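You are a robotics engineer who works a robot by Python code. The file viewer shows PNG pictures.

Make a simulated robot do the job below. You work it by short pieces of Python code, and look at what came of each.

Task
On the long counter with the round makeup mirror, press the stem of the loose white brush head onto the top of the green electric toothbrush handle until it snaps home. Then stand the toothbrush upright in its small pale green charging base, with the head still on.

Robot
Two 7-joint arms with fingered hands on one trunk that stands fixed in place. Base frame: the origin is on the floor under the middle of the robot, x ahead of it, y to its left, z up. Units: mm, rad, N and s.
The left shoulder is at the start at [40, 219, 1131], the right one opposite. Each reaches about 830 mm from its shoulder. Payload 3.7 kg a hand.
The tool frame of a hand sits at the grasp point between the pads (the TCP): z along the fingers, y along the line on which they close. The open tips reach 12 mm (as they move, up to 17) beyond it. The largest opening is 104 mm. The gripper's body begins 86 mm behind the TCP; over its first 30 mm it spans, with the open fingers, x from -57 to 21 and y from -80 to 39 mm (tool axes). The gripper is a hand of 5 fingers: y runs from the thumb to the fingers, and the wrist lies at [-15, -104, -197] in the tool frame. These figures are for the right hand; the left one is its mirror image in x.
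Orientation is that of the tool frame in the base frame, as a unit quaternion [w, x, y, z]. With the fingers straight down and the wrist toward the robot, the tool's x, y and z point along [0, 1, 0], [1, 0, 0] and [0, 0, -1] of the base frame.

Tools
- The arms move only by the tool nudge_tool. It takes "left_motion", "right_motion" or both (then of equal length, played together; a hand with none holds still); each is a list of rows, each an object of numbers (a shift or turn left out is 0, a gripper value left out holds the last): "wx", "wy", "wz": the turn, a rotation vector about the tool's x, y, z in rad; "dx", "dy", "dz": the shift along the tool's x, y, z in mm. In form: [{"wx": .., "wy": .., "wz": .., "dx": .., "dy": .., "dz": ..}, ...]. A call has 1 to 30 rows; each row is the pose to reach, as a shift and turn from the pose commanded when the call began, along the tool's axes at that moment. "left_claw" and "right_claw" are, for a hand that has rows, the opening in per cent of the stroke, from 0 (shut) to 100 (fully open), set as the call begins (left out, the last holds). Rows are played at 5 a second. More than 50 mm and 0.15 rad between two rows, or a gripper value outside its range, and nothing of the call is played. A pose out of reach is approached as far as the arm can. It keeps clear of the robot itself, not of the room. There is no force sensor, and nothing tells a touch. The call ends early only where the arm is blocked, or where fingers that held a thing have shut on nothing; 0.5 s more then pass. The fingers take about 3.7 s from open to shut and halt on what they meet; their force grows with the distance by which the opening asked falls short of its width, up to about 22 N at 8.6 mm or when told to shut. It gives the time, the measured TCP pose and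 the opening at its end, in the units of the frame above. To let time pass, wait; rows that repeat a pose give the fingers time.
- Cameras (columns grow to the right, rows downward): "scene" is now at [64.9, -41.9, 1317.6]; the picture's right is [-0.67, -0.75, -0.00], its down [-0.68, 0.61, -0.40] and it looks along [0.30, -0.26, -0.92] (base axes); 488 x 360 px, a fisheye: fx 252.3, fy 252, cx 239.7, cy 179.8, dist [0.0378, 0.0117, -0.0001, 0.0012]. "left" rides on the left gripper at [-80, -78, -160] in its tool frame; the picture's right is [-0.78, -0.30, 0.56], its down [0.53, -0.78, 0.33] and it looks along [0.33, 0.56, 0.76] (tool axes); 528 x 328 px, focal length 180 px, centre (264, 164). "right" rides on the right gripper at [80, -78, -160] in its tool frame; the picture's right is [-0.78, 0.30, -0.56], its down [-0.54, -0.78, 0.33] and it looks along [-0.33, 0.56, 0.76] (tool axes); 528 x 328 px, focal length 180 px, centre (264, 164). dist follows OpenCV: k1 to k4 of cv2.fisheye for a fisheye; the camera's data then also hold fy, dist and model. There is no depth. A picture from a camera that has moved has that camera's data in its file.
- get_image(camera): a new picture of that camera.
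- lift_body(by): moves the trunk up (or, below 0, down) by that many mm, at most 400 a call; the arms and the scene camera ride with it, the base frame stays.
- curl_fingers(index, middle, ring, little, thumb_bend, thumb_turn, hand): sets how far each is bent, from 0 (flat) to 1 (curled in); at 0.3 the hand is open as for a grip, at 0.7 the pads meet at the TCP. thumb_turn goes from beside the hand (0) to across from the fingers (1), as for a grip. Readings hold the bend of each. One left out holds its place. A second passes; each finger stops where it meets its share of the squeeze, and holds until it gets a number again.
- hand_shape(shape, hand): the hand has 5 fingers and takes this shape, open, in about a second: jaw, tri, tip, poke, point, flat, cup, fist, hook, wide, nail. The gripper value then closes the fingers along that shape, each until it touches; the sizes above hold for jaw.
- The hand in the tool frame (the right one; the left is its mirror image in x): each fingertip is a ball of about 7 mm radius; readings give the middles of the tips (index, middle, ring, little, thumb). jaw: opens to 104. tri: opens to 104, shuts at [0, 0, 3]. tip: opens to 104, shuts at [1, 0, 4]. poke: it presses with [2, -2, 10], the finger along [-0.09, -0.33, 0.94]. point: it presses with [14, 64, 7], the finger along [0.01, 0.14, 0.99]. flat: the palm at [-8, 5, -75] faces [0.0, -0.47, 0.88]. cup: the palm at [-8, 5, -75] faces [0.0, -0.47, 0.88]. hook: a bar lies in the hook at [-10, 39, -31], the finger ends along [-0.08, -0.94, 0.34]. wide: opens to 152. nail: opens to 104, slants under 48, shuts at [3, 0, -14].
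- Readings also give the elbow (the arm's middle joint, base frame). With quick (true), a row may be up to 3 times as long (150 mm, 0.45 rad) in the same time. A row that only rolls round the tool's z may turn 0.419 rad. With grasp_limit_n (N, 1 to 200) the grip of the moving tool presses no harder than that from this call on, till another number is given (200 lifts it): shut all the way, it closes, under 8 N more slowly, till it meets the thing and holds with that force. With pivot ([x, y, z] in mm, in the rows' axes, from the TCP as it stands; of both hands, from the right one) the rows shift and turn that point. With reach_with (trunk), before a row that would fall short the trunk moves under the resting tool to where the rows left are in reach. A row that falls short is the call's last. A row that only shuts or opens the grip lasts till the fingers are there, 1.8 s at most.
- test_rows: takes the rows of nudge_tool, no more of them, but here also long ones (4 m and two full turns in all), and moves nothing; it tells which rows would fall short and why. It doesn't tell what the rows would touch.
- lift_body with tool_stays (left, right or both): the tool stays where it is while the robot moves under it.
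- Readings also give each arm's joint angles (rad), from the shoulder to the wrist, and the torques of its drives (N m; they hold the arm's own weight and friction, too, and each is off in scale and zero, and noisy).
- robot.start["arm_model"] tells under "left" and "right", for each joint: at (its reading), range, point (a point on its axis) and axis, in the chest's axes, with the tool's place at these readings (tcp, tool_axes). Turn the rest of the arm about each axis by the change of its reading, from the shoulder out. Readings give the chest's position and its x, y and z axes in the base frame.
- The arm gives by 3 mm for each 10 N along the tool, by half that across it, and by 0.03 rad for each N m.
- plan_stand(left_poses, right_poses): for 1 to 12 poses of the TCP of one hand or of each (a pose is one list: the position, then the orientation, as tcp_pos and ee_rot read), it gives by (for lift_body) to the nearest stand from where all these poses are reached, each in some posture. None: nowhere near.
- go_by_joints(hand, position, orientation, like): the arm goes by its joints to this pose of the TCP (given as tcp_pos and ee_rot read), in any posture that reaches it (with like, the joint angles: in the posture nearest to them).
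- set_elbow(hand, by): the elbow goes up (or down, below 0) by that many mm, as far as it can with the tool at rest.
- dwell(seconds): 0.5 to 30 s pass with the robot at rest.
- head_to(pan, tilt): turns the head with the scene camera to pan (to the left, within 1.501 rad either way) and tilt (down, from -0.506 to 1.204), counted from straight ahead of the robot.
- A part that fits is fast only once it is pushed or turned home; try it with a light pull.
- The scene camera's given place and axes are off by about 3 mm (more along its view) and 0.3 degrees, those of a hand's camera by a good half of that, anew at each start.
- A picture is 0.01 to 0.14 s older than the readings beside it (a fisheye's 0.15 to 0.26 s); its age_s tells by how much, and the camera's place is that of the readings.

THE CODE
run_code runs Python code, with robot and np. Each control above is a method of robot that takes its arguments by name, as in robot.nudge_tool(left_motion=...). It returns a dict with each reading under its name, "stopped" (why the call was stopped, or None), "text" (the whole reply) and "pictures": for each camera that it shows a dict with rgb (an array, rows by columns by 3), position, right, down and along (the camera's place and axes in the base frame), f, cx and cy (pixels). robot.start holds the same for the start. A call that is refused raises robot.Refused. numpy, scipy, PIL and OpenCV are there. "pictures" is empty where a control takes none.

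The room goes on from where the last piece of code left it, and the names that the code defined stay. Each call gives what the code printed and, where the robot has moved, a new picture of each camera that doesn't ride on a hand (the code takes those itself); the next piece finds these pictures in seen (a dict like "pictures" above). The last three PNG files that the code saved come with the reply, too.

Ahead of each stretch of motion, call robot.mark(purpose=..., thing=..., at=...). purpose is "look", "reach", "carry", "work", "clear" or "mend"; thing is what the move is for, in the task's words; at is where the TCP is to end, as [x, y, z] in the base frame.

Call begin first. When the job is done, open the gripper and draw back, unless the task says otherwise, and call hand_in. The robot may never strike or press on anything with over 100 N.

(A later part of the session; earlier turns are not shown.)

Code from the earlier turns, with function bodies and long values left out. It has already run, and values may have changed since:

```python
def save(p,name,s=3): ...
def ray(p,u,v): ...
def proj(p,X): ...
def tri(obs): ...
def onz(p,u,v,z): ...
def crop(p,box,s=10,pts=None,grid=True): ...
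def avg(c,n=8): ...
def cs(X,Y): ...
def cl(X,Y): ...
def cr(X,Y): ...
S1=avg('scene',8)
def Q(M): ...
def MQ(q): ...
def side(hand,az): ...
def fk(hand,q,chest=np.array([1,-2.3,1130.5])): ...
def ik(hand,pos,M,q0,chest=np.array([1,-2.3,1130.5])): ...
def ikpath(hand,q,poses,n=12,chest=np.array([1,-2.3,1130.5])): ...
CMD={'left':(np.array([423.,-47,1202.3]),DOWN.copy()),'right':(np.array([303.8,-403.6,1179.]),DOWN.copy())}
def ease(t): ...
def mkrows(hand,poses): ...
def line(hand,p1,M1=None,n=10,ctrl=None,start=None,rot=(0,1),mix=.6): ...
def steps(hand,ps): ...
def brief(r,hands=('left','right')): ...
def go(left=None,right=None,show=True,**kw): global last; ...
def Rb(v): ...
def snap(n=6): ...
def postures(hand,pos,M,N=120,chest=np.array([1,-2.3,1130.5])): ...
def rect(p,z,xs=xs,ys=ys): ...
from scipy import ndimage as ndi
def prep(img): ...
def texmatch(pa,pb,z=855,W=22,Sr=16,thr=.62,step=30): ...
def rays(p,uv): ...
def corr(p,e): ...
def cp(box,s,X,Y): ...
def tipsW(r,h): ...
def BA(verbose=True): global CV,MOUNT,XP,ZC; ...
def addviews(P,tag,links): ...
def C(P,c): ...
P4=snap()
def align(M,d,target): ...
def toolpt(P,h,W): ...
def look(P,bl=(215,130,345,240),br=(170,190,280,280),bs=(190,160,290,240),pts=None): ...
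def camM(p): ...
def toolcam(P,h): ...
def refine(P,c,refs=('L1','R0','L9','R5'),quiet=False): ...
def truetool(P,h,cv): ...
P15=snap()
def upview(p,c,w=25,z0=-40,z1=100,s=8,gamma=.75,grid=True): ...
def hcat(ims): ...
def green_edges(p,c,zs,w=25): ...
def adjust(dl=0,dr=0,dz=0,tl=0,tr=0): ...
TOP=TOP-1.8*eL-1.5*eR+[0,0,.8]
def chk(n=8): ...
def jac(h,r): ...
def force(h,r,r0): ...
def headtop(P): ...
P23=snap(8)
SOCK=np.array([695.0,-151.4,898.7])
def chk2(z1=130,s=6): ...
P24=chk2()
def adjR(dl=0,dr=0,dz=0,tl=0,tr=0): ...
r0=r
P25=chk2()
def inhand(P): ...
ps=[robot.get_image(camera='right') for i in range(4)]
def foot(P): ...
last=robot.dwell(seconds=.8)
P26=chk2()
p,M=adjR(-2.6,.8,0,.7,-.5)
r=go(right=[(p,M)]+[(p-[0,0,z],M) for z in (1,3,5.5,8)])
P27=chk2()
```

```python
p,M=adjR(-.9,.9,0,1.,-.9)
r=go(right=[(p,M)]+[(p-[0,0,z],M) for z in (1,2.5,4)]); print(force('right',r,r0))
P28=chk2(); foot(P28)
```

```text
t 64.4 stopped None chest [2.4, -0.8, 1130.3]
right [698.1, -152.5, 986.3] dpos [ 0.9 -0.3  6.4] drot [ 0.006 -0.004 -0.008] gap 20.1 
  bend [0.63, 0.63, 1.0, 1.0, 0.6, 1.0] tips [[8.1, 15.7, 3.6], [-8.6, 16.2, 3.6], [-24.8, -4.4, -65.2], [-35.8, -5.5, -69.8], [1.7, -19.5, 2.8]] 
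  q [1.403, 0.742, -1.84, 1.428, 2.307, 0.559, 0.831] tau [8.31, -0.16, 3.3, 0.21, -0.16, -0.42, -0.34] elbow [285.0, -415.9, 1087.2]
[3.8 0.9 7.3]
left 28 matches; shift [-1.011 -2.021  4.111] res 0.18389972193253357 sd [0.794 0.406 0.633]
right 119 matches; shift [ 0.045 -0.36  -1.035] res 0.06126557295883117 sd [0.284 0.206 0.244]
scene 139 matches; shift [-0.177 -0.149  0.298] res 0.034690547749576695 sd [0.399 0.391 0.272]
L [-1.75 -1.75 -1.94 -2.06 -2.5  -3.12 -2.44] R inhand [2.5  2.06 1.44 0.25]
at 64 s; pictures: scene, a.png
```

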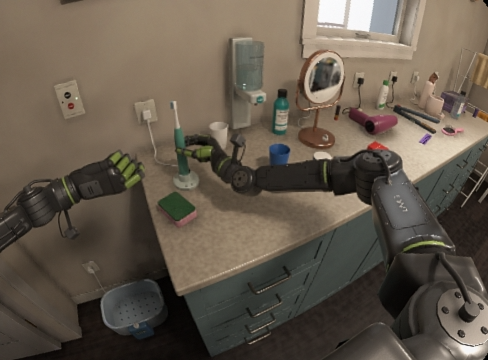

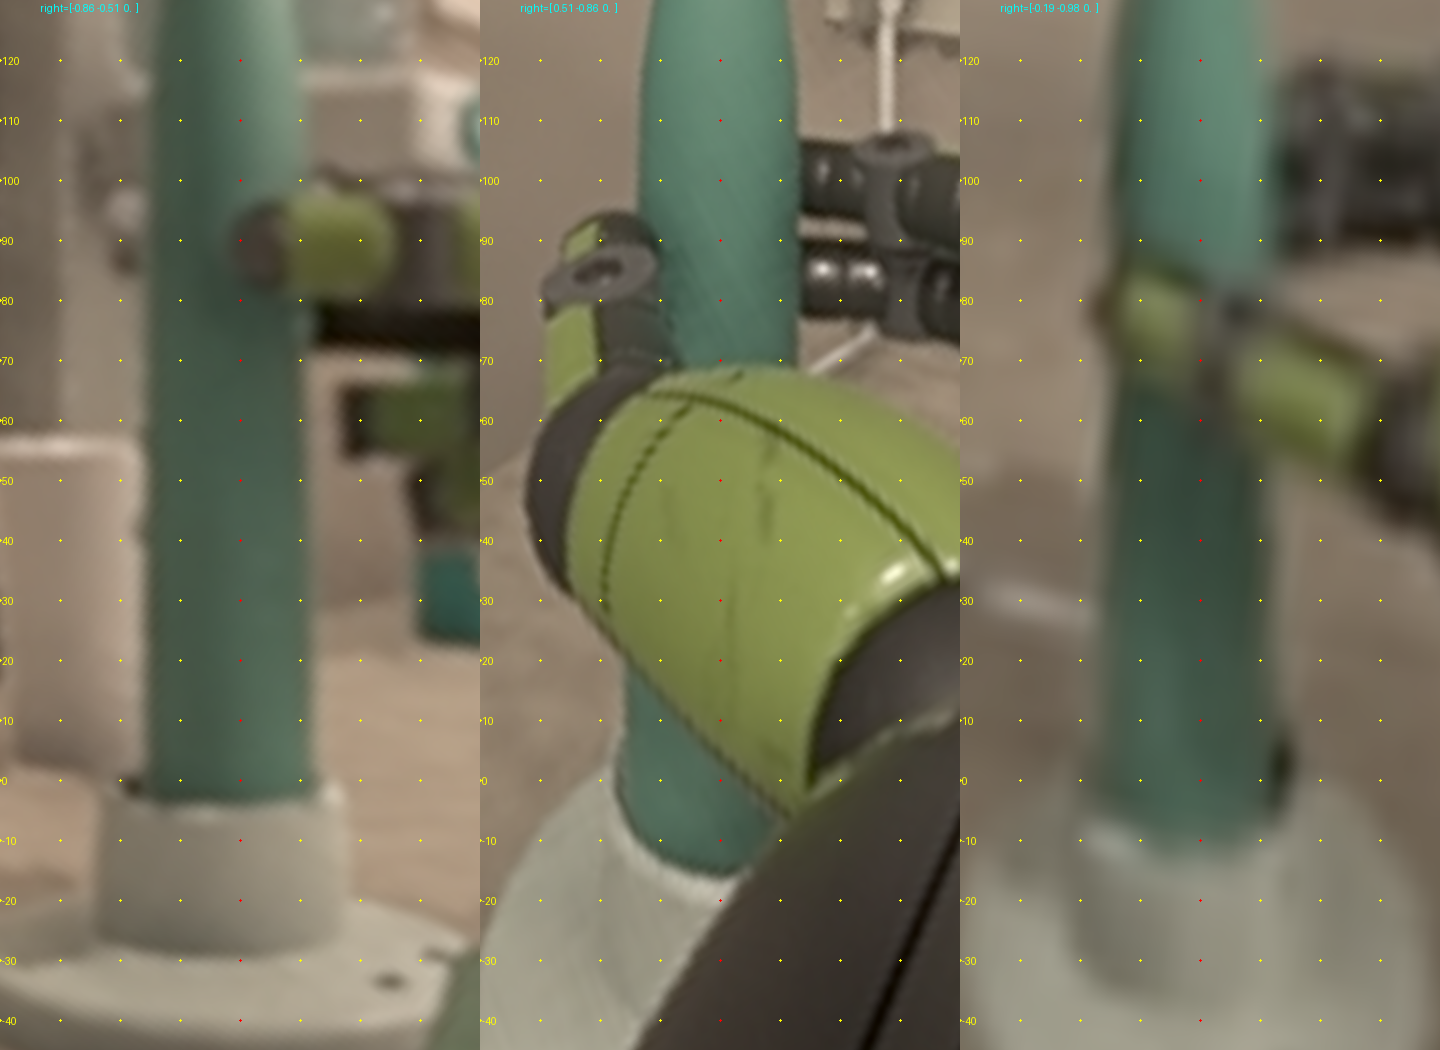

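```python
p0,M0=CMD['right']
p,M=adjR(-1.3,.7,8)
r=go(right=[(p0+[0,0,4],M0),(p0+[0,0,8],M0),(p,M)]); print(force('right',r,r0))
def chk3():
    P=snap(14); cv=[refine(P,'left',refs=('L1','R0','L0','L5'),quiet=True),refine(P,'right',refs=('L1','R0','L0','L5'),quiet=True),refine(P,'scene',refs=('S1','S0'),quiet=True)]
    l=dict(P25['cv'][0]); l['rgb']=P['left']['rgb']; cv[0]=l
    hcat([upview(c,SOCK,w=30,z0=-40,z1=40,s=9,gamma=.9) for c in cv]).save('a.png'); P['cv']=cv; print('true TCP',truetool(P,'right',cv[1])[0]); return P
P29=chk3(); foot(P29)
for P in (P25,P27,P28): print(truetool(P,'right',P['cv'][1])[0])
```

```text
t 65.3 stopped None chest [3.1, -0.0, 1129.7]
right [698.9, -154.3, 989.9] dpos [ 0.2 -2.2  2. ] drot [-0.     0.002 -0.008] gap 20.1 
  bend [0.63, 0.62, 1.0, 1.0, 0.62, 1.0] tips [[8.3, 15.5, 3.9], [-9.4, 17.4, 4.1], [-24.8, -4.4, -65.2], [-35.8, -5.5, -69.8], [-1.5, -19.9, 2.7]] 
  q [1.415, 0.749, -1.841, 1.438, 2.328, 0.55, 0.812] tau [13.44, 0.62, 7.59, -0.04, -0.38, 0.77, 0.01] elbow [280.9, -420.9, 1087.6]
[1.8 0.7 0. ]
true TCP [ 696.894 -155.13   987.752]
L [-4.19 -3.88 -3.62 -2.81 -2.56 -1.88 -0.69] R inhand [-0.25 -0.12  0.25  2.25]
[ 695.601 -155.911  993.503]
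[ 697.646 -154.804  986.714]
[ 696.241 -154.578  985.9  ]
at 65 s; pictures: scene, a.png
```

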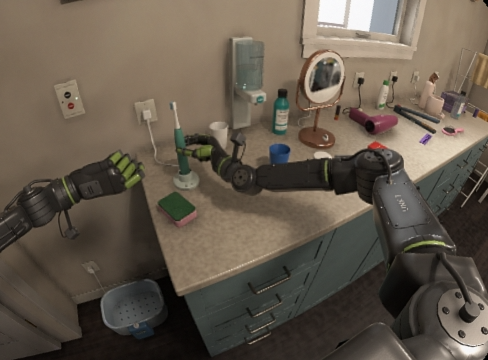

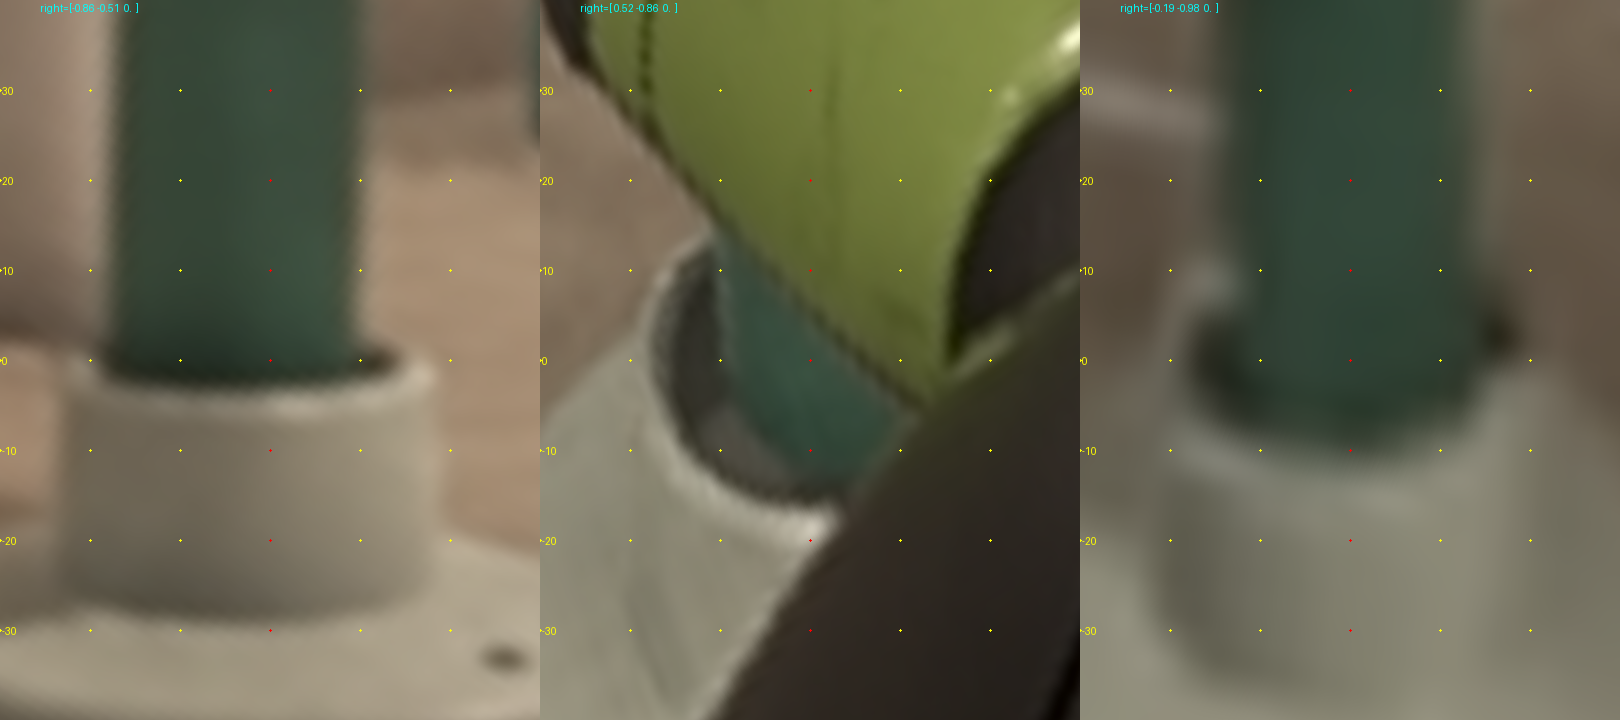

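```python
def singles(n=8):
    o=[]
    for i in range(n):
        q=robot.get_image(camera='right')['pictures']['right']; o.append((q['age_s'],green_edges(inhand({'right':q}),TOP,[-5,-8])[:,1].mean().round(2)))
    print(np.array(sorted(o)).tolist())
singles()
r=go(right=[CMD['right']]*3,grasp_limit_n=8); print(force('right',r,r0))
P30=chk3(); foot(P30); singles()
```

```text
[[0.113, -0.25], [0.113, -0.25], [0.113, -0.22], [0.113, -0.22], [0.113, -0.22], [0.113, -0.22], [0.113, -0.22], [0.113, -0.22]]
t 66.4 stopped None chest [3.1, -0.1, 1129.8]
right [698.9, -154.4, 990.3] dpos [ 0.2 -2.3  2.4] drot [ 0.002  0.001 -0.006] gap 20.4 
  bend [0.63, 0.62, 1.0, 1.0, 0.62, 1.0] tips [[8.9, 16.2, 4.4], [-9.2, 17.7, 4.7], [-24.8, -4.4, -65.2], [-35.8, -5.5, -69.8], [-1.5, -21.1, 2.6]] 
  q [1.415, 0.749, -1.841, 1.438, 2.327, 0.55, 0.812] tau [14.01, 1.06, 7.74, 0.05, -0.34, 0.83, 0.02] elbow [280.9, -420.9, 1087.6]
[ 1.6  0.9 -0.2]
true TCP [ 697.475 -154.957  988.373]
L [-6.12 -5.69 -5.25 -4.25 -3.5  -1.88 -0.25] R inhand [-1.62 -1.31 -0.69  2.31]
[[0.125, -1.59], [0.125, -1.56], [0.125, -1.56], [0.125, -1.56], [0.125, -1.56], [0.125, -1.56], [0.125, -1.56], [0.125, -1.56]]
at 66 s; pictures: scene, a.png
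```

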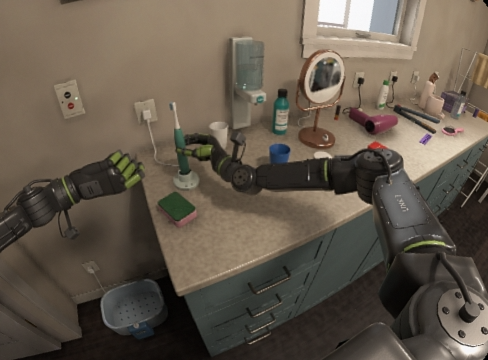

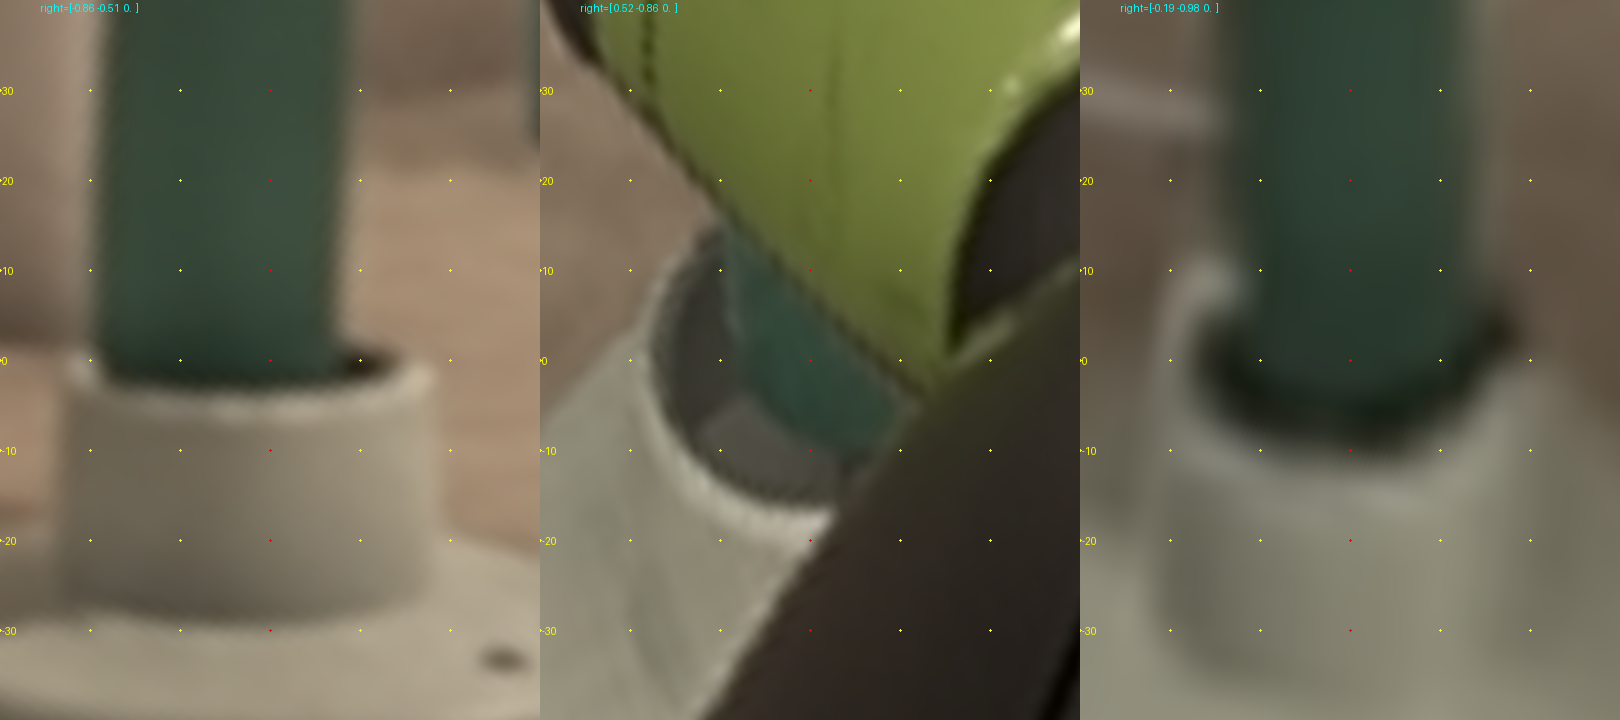

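```python
def axis(P):
    l=green_edges(P['cv'][0],SOCK,[10,20,30,40,50,60,70,115,125]); a=np.polyfit(l[:,0],l[:,1],1)
    zt=truetool(P,'right',P['cv'][1])[0][2]+58-SOCK[2]
    rr=green_edges(P['cv'][1],SOCK,[zt-k for k in (6,12,18,24,30,36)])
    img,aa,z,e=upview(P['cv'][1],SOCK,20,int(zt+60),int(zt+70),8,grid=False); g=ndi.gaussian_filter1d(img.mean((0,2)),3,order=1); hc=(aa[g.argmax()]+aa[g.argmin()])/2
    s=(hc-rr[:,1].mean())/(z.mean()-rr[:,0].mean())
    print('eL at rim %.1f tilt %.1f | eR at rim %.1f tilt %.1f'%(a[1],np.degrees(a[0]),hc-s*z.mean(),np.degrees(s)))
for P in (P24,P25,P26,P27,P28,P29,P30): axis(P)
t=np.linspace(0,6.283,50)
def ring(c,rad): return np.array(c)+rad*np.stack([np.cos(t),np.sin(t),0*t],1)
hcat([crop(P['cv'][1],(285,215,345,275),12,proj(P['cv'][1],np.vstack([ring(SOCK,17),ring(SOCK,21)]))) for P in (P24,P30)]).save('a.png')
```

```text
eL at rim -0.2 tilt 0.5 | eR at rim 4.1 tilt -1.6
eL at rim 1.7 tilt -1.7 | eR at rim -3.7 tilt 2.3
eL at rim 0.6 tilt -1.2 | eR at rim -2.4 tilt 1.4
eL at rim -1.3 tilt -1.2 | eR at rim -1.8 tilt 1.4
eL at rim -1.9 tilt -0.3 | eR at rim -2.0 tilt 0.9
eL at rim -4.4 tilt 1.5 | eR at rim 4.3 tilt -2.4
eL at rim -6.7 tilt 2.7 | eR at rim 5.2 tilt -3.2
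at 66 s; pictures: a.png
```

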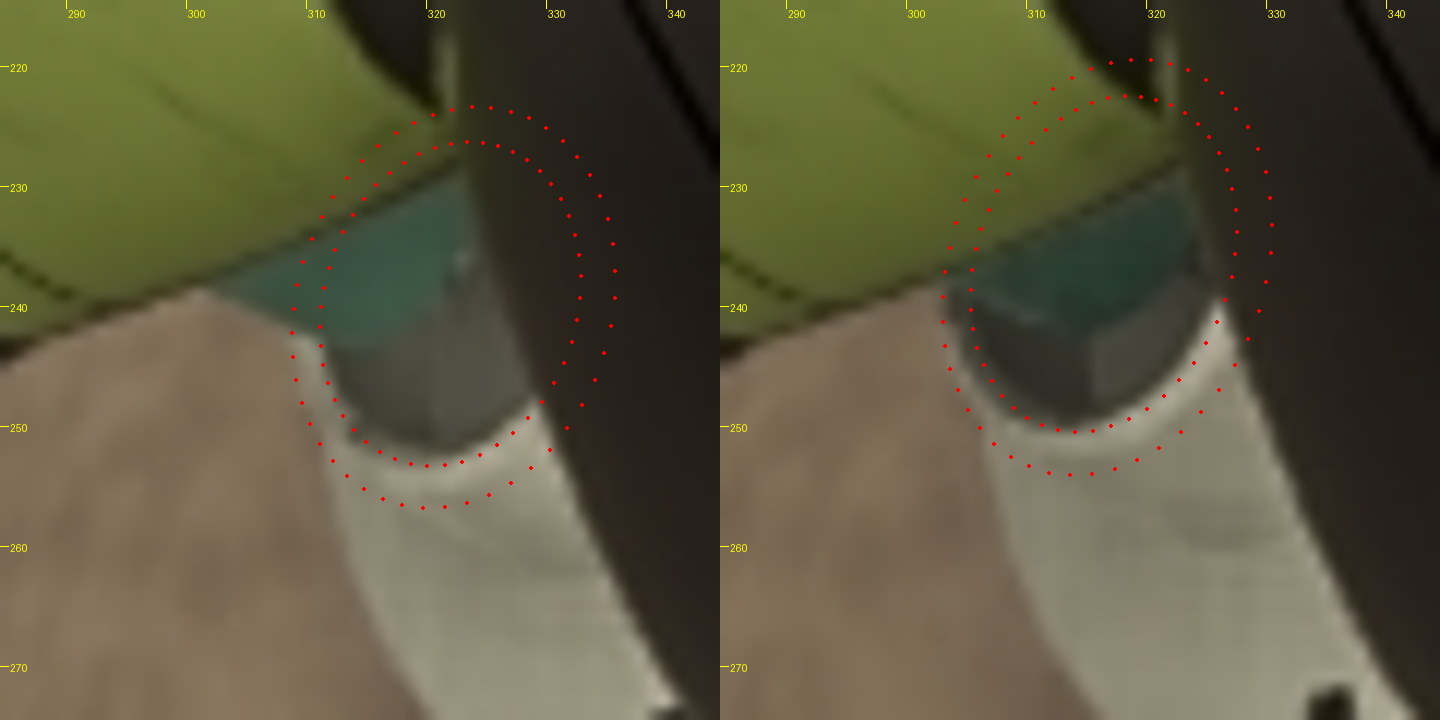

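```python
p,M=adjR(4.1,-5.3,1.2,-2.6,3.1)
r=go(right=line('right',p,M,n=5)); print(force('right',r,r0))
P31=chk3(); foot(P31); axis(P31)
```

```text
t 67.6 stopped None chest [3.1, -0.0, 1129.8]
right [699.4, -153.1, 990.7] dpos [ 0.9 -1.3  1.9] drot [ 0.001 -0.005 -0.003] gap 20.4 
  bend [0.62, 0.62, 1.0, 1.0, 0.61, 1.0] tips [[9.0, 17.3, 4.2], [-8.7, 17.0, 4.1], [-24.8, -4.4, -65.2], [-35.8, -5.5, -69.8], [0.5, -21.0, 2.7]] 
  q [1.456, 0.754, -1.864, 1.459, 2.44, 0.51, 0.771] tau [14.24, 1.42, 7.26, -0.16, -0.32, 0.77, -0.06] elbow [282.6, -423.4, 1095.4]
[2.1 1.3 0.4]
true TCP [ 697.793 -154.238  990.054]
L [-1.81 -2.   -2.06 -2.69 -3.25 -4.5  -4.  ] R inhand [0.19 0.19 0.25 2.31]
eL at rim -1.6 tilt -1.3 | eR at rim -2.5 tilt 1.4
at 68 s; pictures: scene, a.png
```

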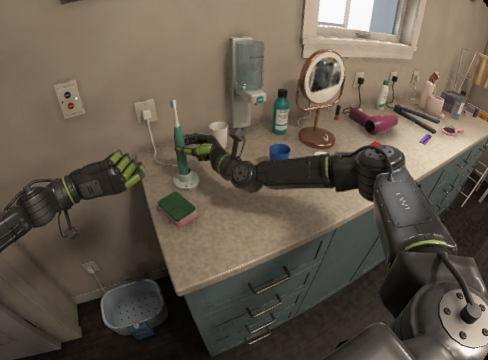

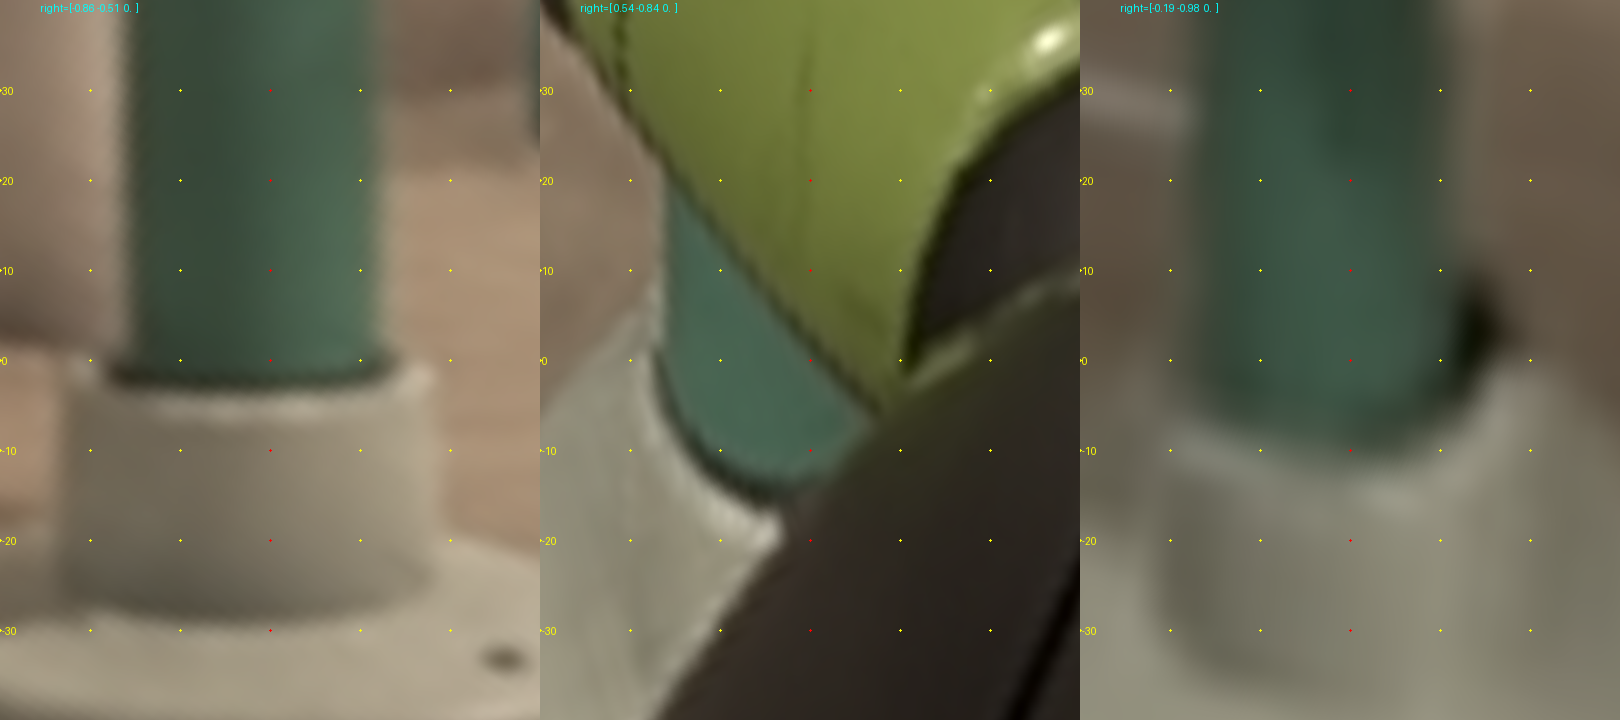

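```python
p,M=adjR(-.7,1.9,0)
r=go(right=[(p,M),(p-[0,0,.5],M)]+[(p-[0,0,z],M) for z in (2.5,5,7.5)]); print(force('right',r,r0))
P32=chk3(); foot(P32); axis(P32)
```

```text
t 68.8 stopped None chest [2.8, -0.5, 1129.2]
right [701.8, -154.1, 986.7] dpos [ 1.7 -1.   5.4] drot [ 0.001 -0.008 -0.008] gap 20.9 
  bend [0.62, 0.62, 1.0, 1.0, 0.61, 1.0] tips [[9.0, 17.3, 4.2], [-8.7, 17.0, 4.1], [-24.8, -4.4, -65.2], [-35.8, -5.5, -69.8], [1.4, -21.2, 3.5]] 
  q [1.435, 0.749, -1.85, 1.44, 2.409, 0.508, 0.792] tau [10.77, -0.37, 5.46, 0.3, -0.27, 0.1, -0.13] elbow [280.4, -422.6, 1090.3]
[ 1.9 -0.1  3.8]
true TCP [ 698.848 -156.007  985.84 ]
L [-2.06 -2.06 -2.88 -2.94 -4.25 -6.56 -5.56] R inhand [0.94 0.75 0.62 0.44]
eL at rim -1.5 tilt -2.1 | eR at rim -1.4 tilt 2.1
at 69 s; pictures: scene, a.png
```

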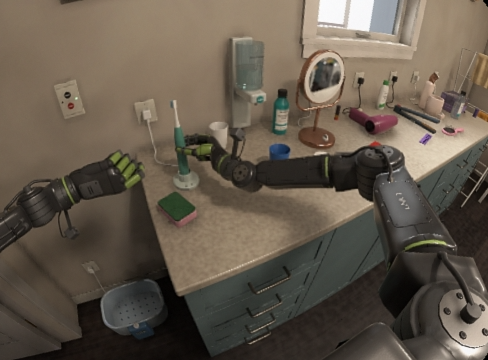

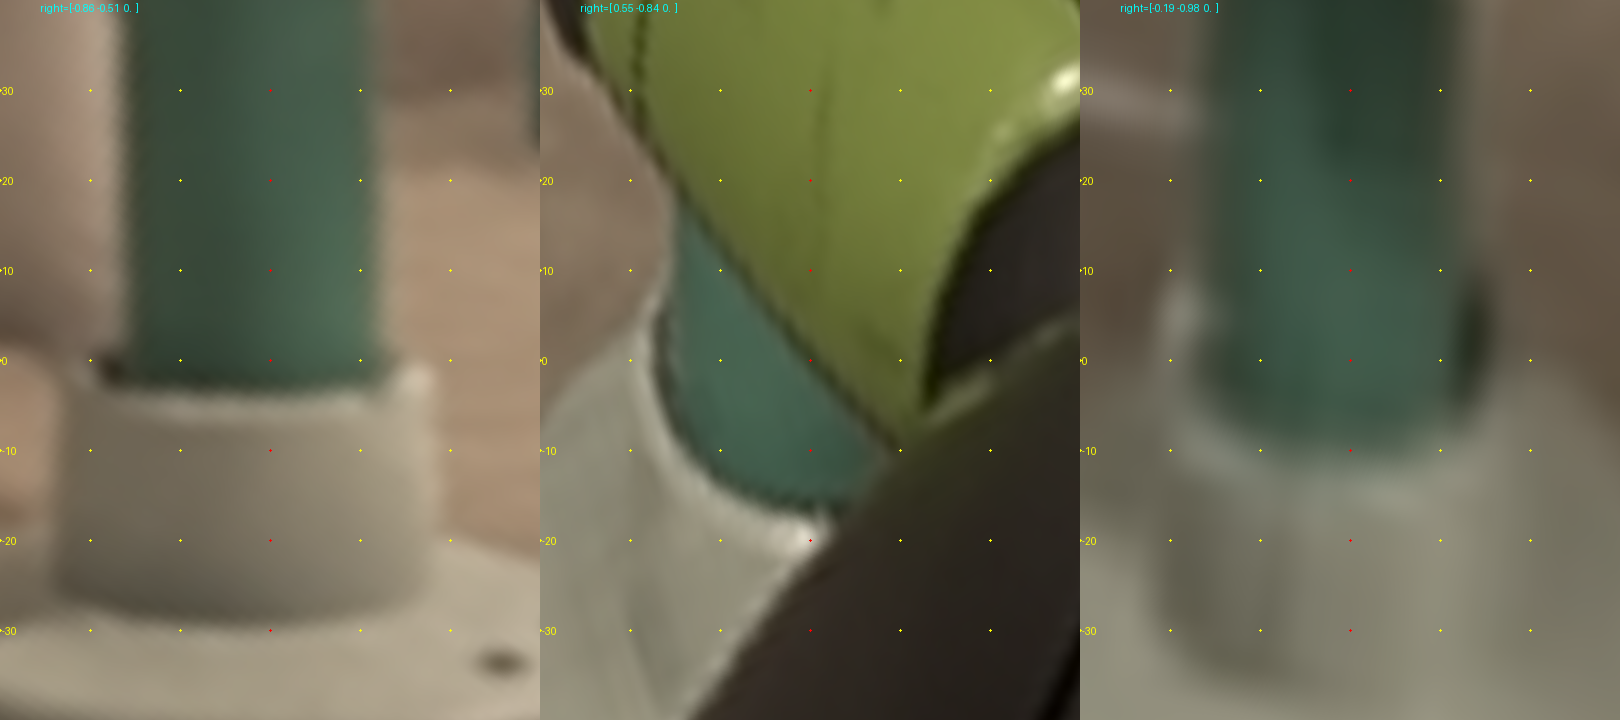

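```python
robot.mark(purpose="mend",thing="toothbrush into its charging base",at=[701,-154,965])
p0,M0=CMD['right']
r=go(right=[(p0+[0,0,3],M0),(p0+[0,0,5.8],M0),(p0+[1.0,-.3,5.8],M0)]); print(force('right',r,r0))
P33=chk3(); foot(P33); axis(P33)
```

```text
t 69.7 stopped None chest [3.3, -1.1, 1131.0]
right [702.2, -154.9, 987.7] dpos [ 1.1 -1.5  0.6] drot [-0.002 -0.003 -0.004] gap 20.9 
  bend [0.62, 0.62, 1.0, 1.0, 0.61, 1.0] tips [[9.0, 17.3, 4.2], [-8.7, 17.0, 4.1], [-24.8, -4.4, -65.2], [-35.8, -5.5, -69.8], [1.4, -21.2, 3.5]] 
  q [1.443, 0.752, -1.854, 1.443, 2.424, 0.499, 0.782] tau [13.64, 0.44, 8.03, -0.22, -0.38, 0.74, 0.04] elbow [281.9, -422.0, 1095.9]
[ 0.5 -0.1 -0.2]
true TCP [ 699.182 -155.752  987.25 ]
L [-1.38 -1.62 -1.94 -2.75 -3.88 -4.75 -5.88] R inhand [0.81 0.69 0.62 1.12]
eL at rim -1.1 tilt -2.0 | eR at rim -1.4 tilt 2.1
at 70 s; pictures: scene, a.png
```

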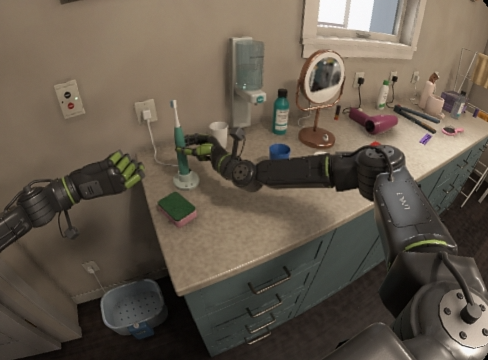

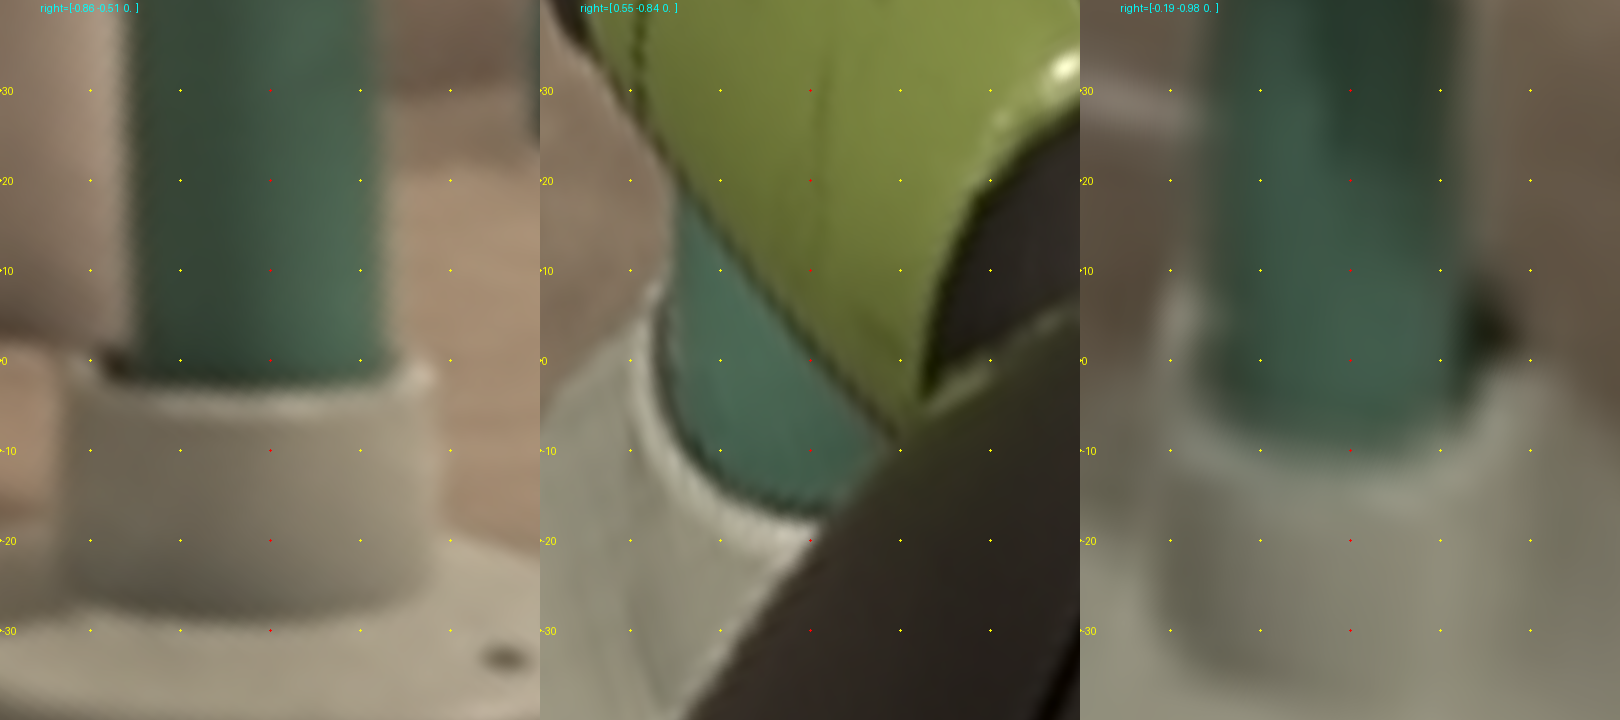

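```python
p,M=adjR(-1.15,1.0,.4,.72,-.62)
r=go(right=line('right',p,M,n=2)); print(force('right',r,r0))
P34=chk3(); foot(P34); axis(P34)
```

```text
t 70.5 stopped None chest [3.4, -1.1, 1131.1]
right [702.6, -154.1, 989.0] dpos [ 1.5 -0.7  1.4] drot [ 0.003  0.002 -0.003] gap 20.9 
  bend [0.62, 0.62, 1.0, 1.0, 0.61, 1.0] tips [[9.0, 17.3, 4.2], [-8.7, 17.0, 4.1], [-24.8, -4.4, -65.2], [-35.8, -5.5, -69.8], [1.4, -21.2, 3.5]] 
  q [1.433, 0.75, -1.841, 1.438, 2.4, 0.504, 0.792] tau [14.27, 0.43, 7.44, -0.44, -0.35, 0.8, -0.08] elbow [285.3, -421.5, 1092.3]
[-0.3  0.   0.3]
true TCP [ 700.035 -155.722  987.897]
L [-3.   -3.   -3.56 -3.88 -4.44 -5.   -5.88] R inhand [0.88 0.69 0.62 1.  ]
eL at rim -2.8 tilt -1.3 | eR at rim -0.7 tilt 1.9
at 71 s; pictures: scene, a.png
```

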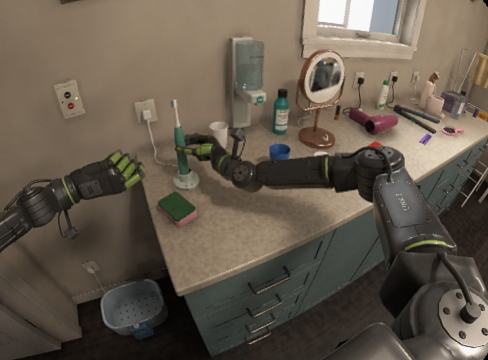

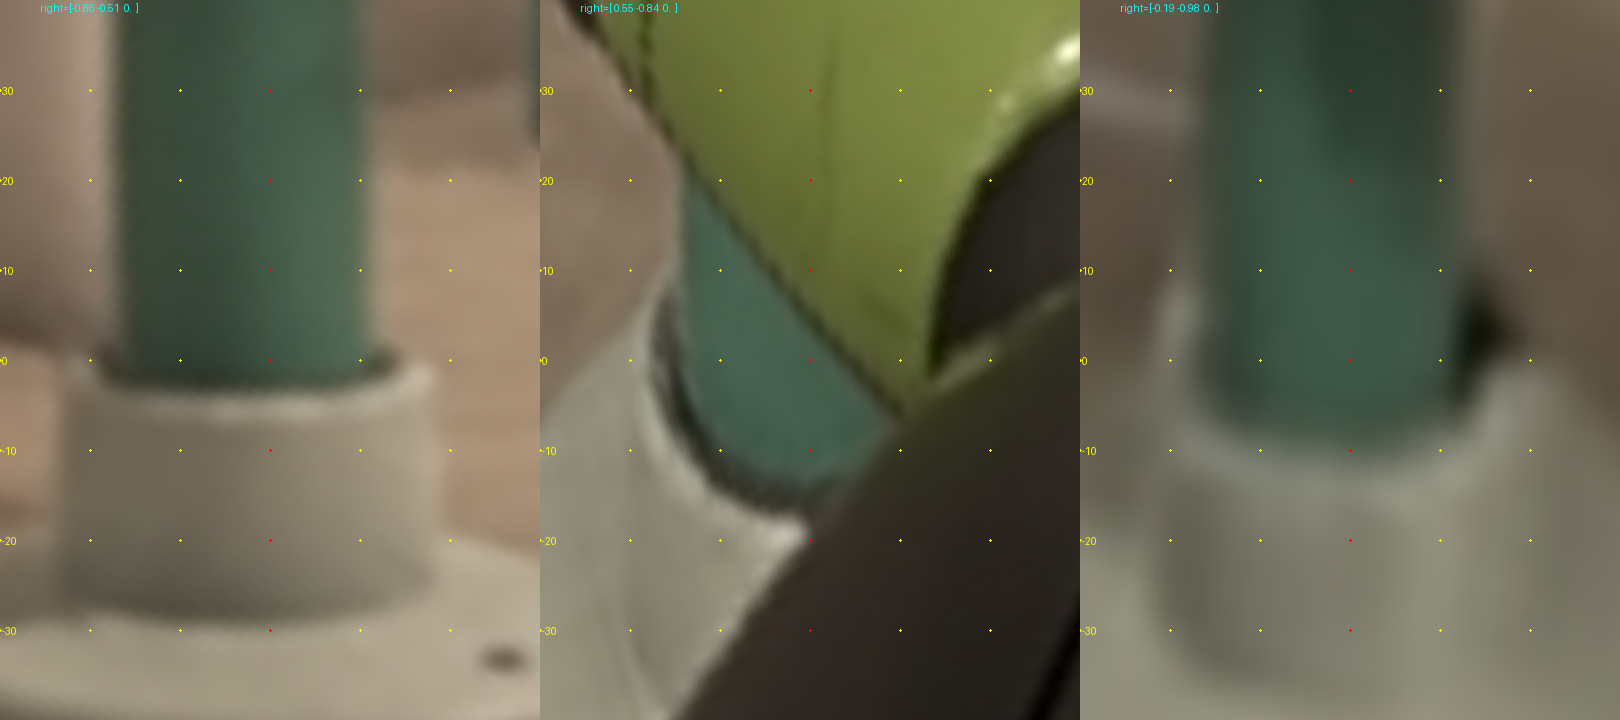

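```python
robot.mark(purpose="carry",thing="toothbrush into its charging base",at=[698,-153,965])
p0,M0=CMD['right']
r=go(right=[(p0+[0,-.4,-z],M0) for z in (1.5,3.5,5.5,7.5)]); print(force('right',r,r0))
P35=chk3(); foot(P35); axis(P35)
```

```text
t 71.6 stopped None chest [3.3, -1.1, 1131.1]
right [702.4, -155.5, 980.8] dpos [ 1.3 -1.7  0.7] drot [ 0.002 -0.    -0.005] gap 20.9 
  bend [0.62, 0.62, 1.0, 1.0, 0.61, 1.0] tips [[9.0, 17.3, 4.2], [-8.7, 17.0, 4.1], [-24.8, -4.4, -65.2], [-35.8, -5.5, -69.8], [1.4, -21.2, 3.5]] 
  q [1.41, 0.745, -1.831, 1.422, 2.368, 0.506, 0.812] tau [13.69, 0.8, 7.98, -0.12, -0.4, 0.87, 0.04] elbow [280.5, -421.0, 1086.5]
[ 2.   0.9 -0.6]
true TCP [ 700.208 -156.323  981.368]
L [-3.19 -3.25 -3.69 -4.31 -3.62 -6.88 -6.44] R inhand [0.81 0.69 0.62 1.  ]
eL at rim -2.6 tilt -1.7 | eR at rim 0.5 tilt 1.6
at 72 s; pictures: scene, a.png
```

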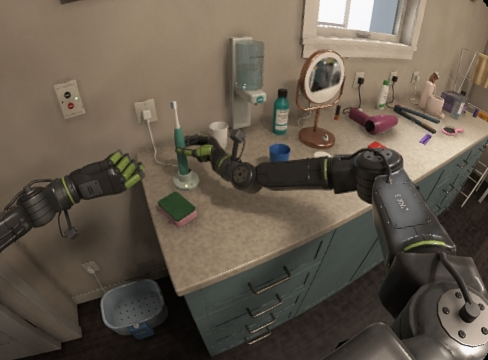

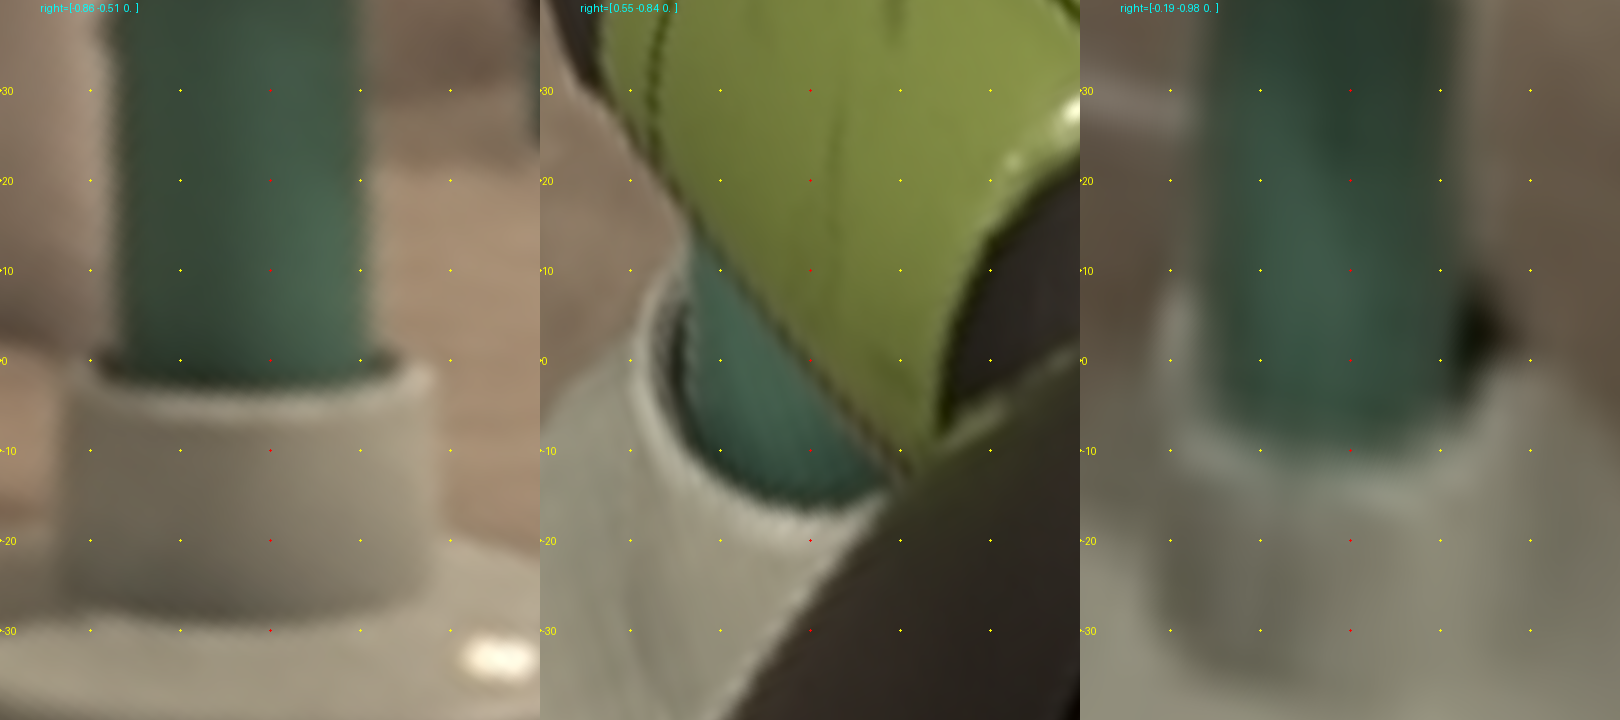

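```python
p,M=adjR(.2,-.5,-13,1.5,-1.4)
r=go(right=line('right',p,M,n=6)); print(force('right',r,r0))
P36=chk3(); foot(P36); axis(P36)
```

```text
t 73.1 stopped None chest [3.1, 0.1, 1129.9]
right [698.2, -153.6, 969.7] dpos [ 0.7 -0.8  2.5] drot [-0.001 -0.003 -0.004] gap 20.9 
  bend [0.62, 0.62, 1.0, 1.0, 0.61, 1.0] tips [[9.0, 17.3, 4.2], [-8.7, 17.0, 4.1], [-24.8, -4.4, -65.2], [-35.8, -5.5, -69.8], [1.4, -21.2, 3.5]] 
  q [1.367, 0.731, -1.827, 1.401, 2.264, 0.552, 0.869] tau [12.61, 0.62, 6.44, -0.15, -0.32, 0.55, -0.08] elbow [281.7, -416.3, 1075.3]
[2.3 1.  1.6]
true TCP [ 696.44  -154.848  968.984]
L [-2.81 -2.69 -2.75 -2.56 -7.5  -4.25] R inhand [0.62 0.62 0.5  1.06]
eL at rim -2.8 tilt -0.4 | eR at rim -0.4 tilt 0.0
at 73 s; pictures: scene, a.png
```

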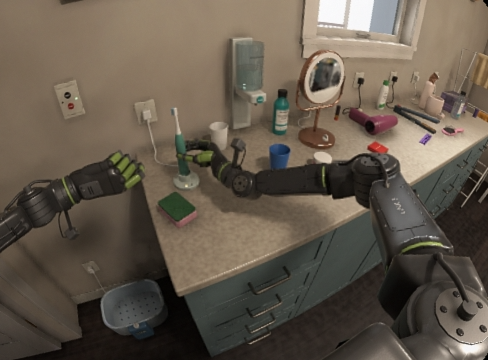

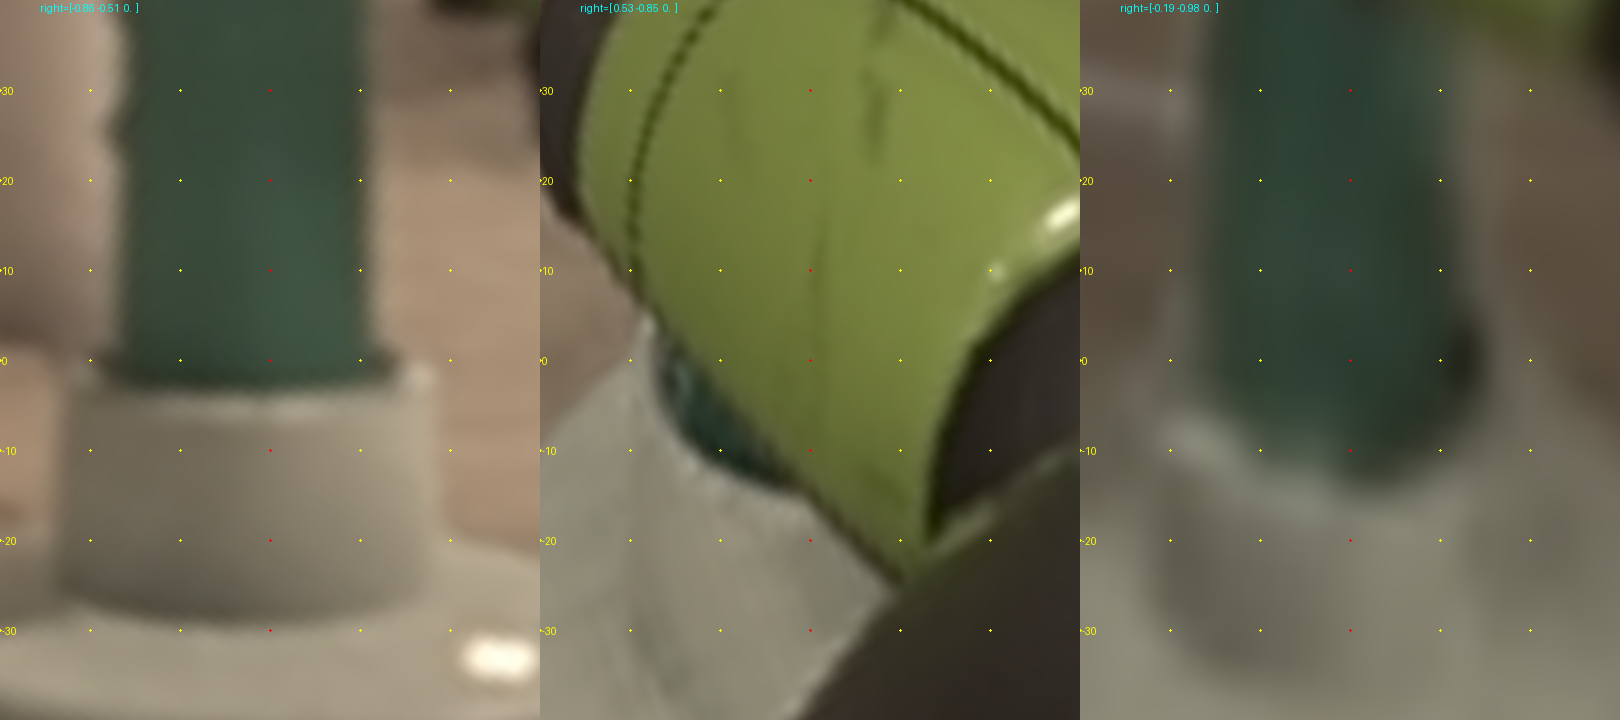

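```python
p0,M0=CMD['right']; e=p0-M0[:,2]*125+[-25,0,45]
pr=[(p0,M0)]*5+line('right',e,M0,n=11,ctrl=[p0-M0[:,2]*70])
print(robot.test_rows(right_motion=mkrows('right',pr))['text'].split('\n')[0])
robot.mark(purpose="clear",thing="toothbrush",at=e.round().tolist())
r=go(right=pr,right_claw=60)
P37=snap(10)
cv=[refine(P37,'left',refs=('L1','R0','L0','L5'),quiet=True),refine(P37,'right',refs=('L1','R0','L0','L5'),quiet=True),refine(P37,'scene',refs=('S1','S0'),quiet=True)]
hcat([upview(c,SOCK,w=50,z0=-60,z1=220,s=4) for c in cv]).save('a.png')
for c in cv[:2]: print(green_edges(c,SOCK,[20,40,60,90,110,120]).tolist())
hcat([crop(S1,(130,30,488,300),2,grid=False),crop(P37['scene'],(130,30,488,300),2,grid=False)]).save('b.png')
```

```text
every row is in reach
t 78.3 stopped None chest [3.7, -0.7, 1131.6]
right [602.4, -258.4, 1012.9] dpos [-0.2 -2.   0.6] drot [-0.001  0.001 -0.005] gap 61.9 
  bend [0.46, 0.46, 0.95, 0.96, 0.46, 1.0] tips [[8.8, 37.9, 4.3], [-9.0, 38.8, 4.3], [-24.4, -7.0, -55.6], [-37.0, -8.6, -62.7], [0.6, -39.5, 3.6]] 
  q [1.426, 1.196, -1.819, 1.796, 2.161, 0.464, 0.897] tau [8.94, 1.01, 7.39, 0.44, -0.29, 0.78, -0.03] elbow [173.7, -505.8, 1106.0]
[[20.0, -2.62, 27.4], [40.0, -2.5, 27.9], [60.0, -2.38, 27.4], [90.0, -2.12, 25.4], [110.0, -1.94, 23.0], [120.0, -4.38, 16.1]]
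[[20.0, 6.88, 13.6], [40.0, 1.69, 24.8], [60.0, 0.12, 27.6], [90.0, -0.06, 26.8], [110.0, 0.06, 23.8], [120.0, 0.12, 20.4]]
at 78 s; pictures: scene, a.png, b.png
```

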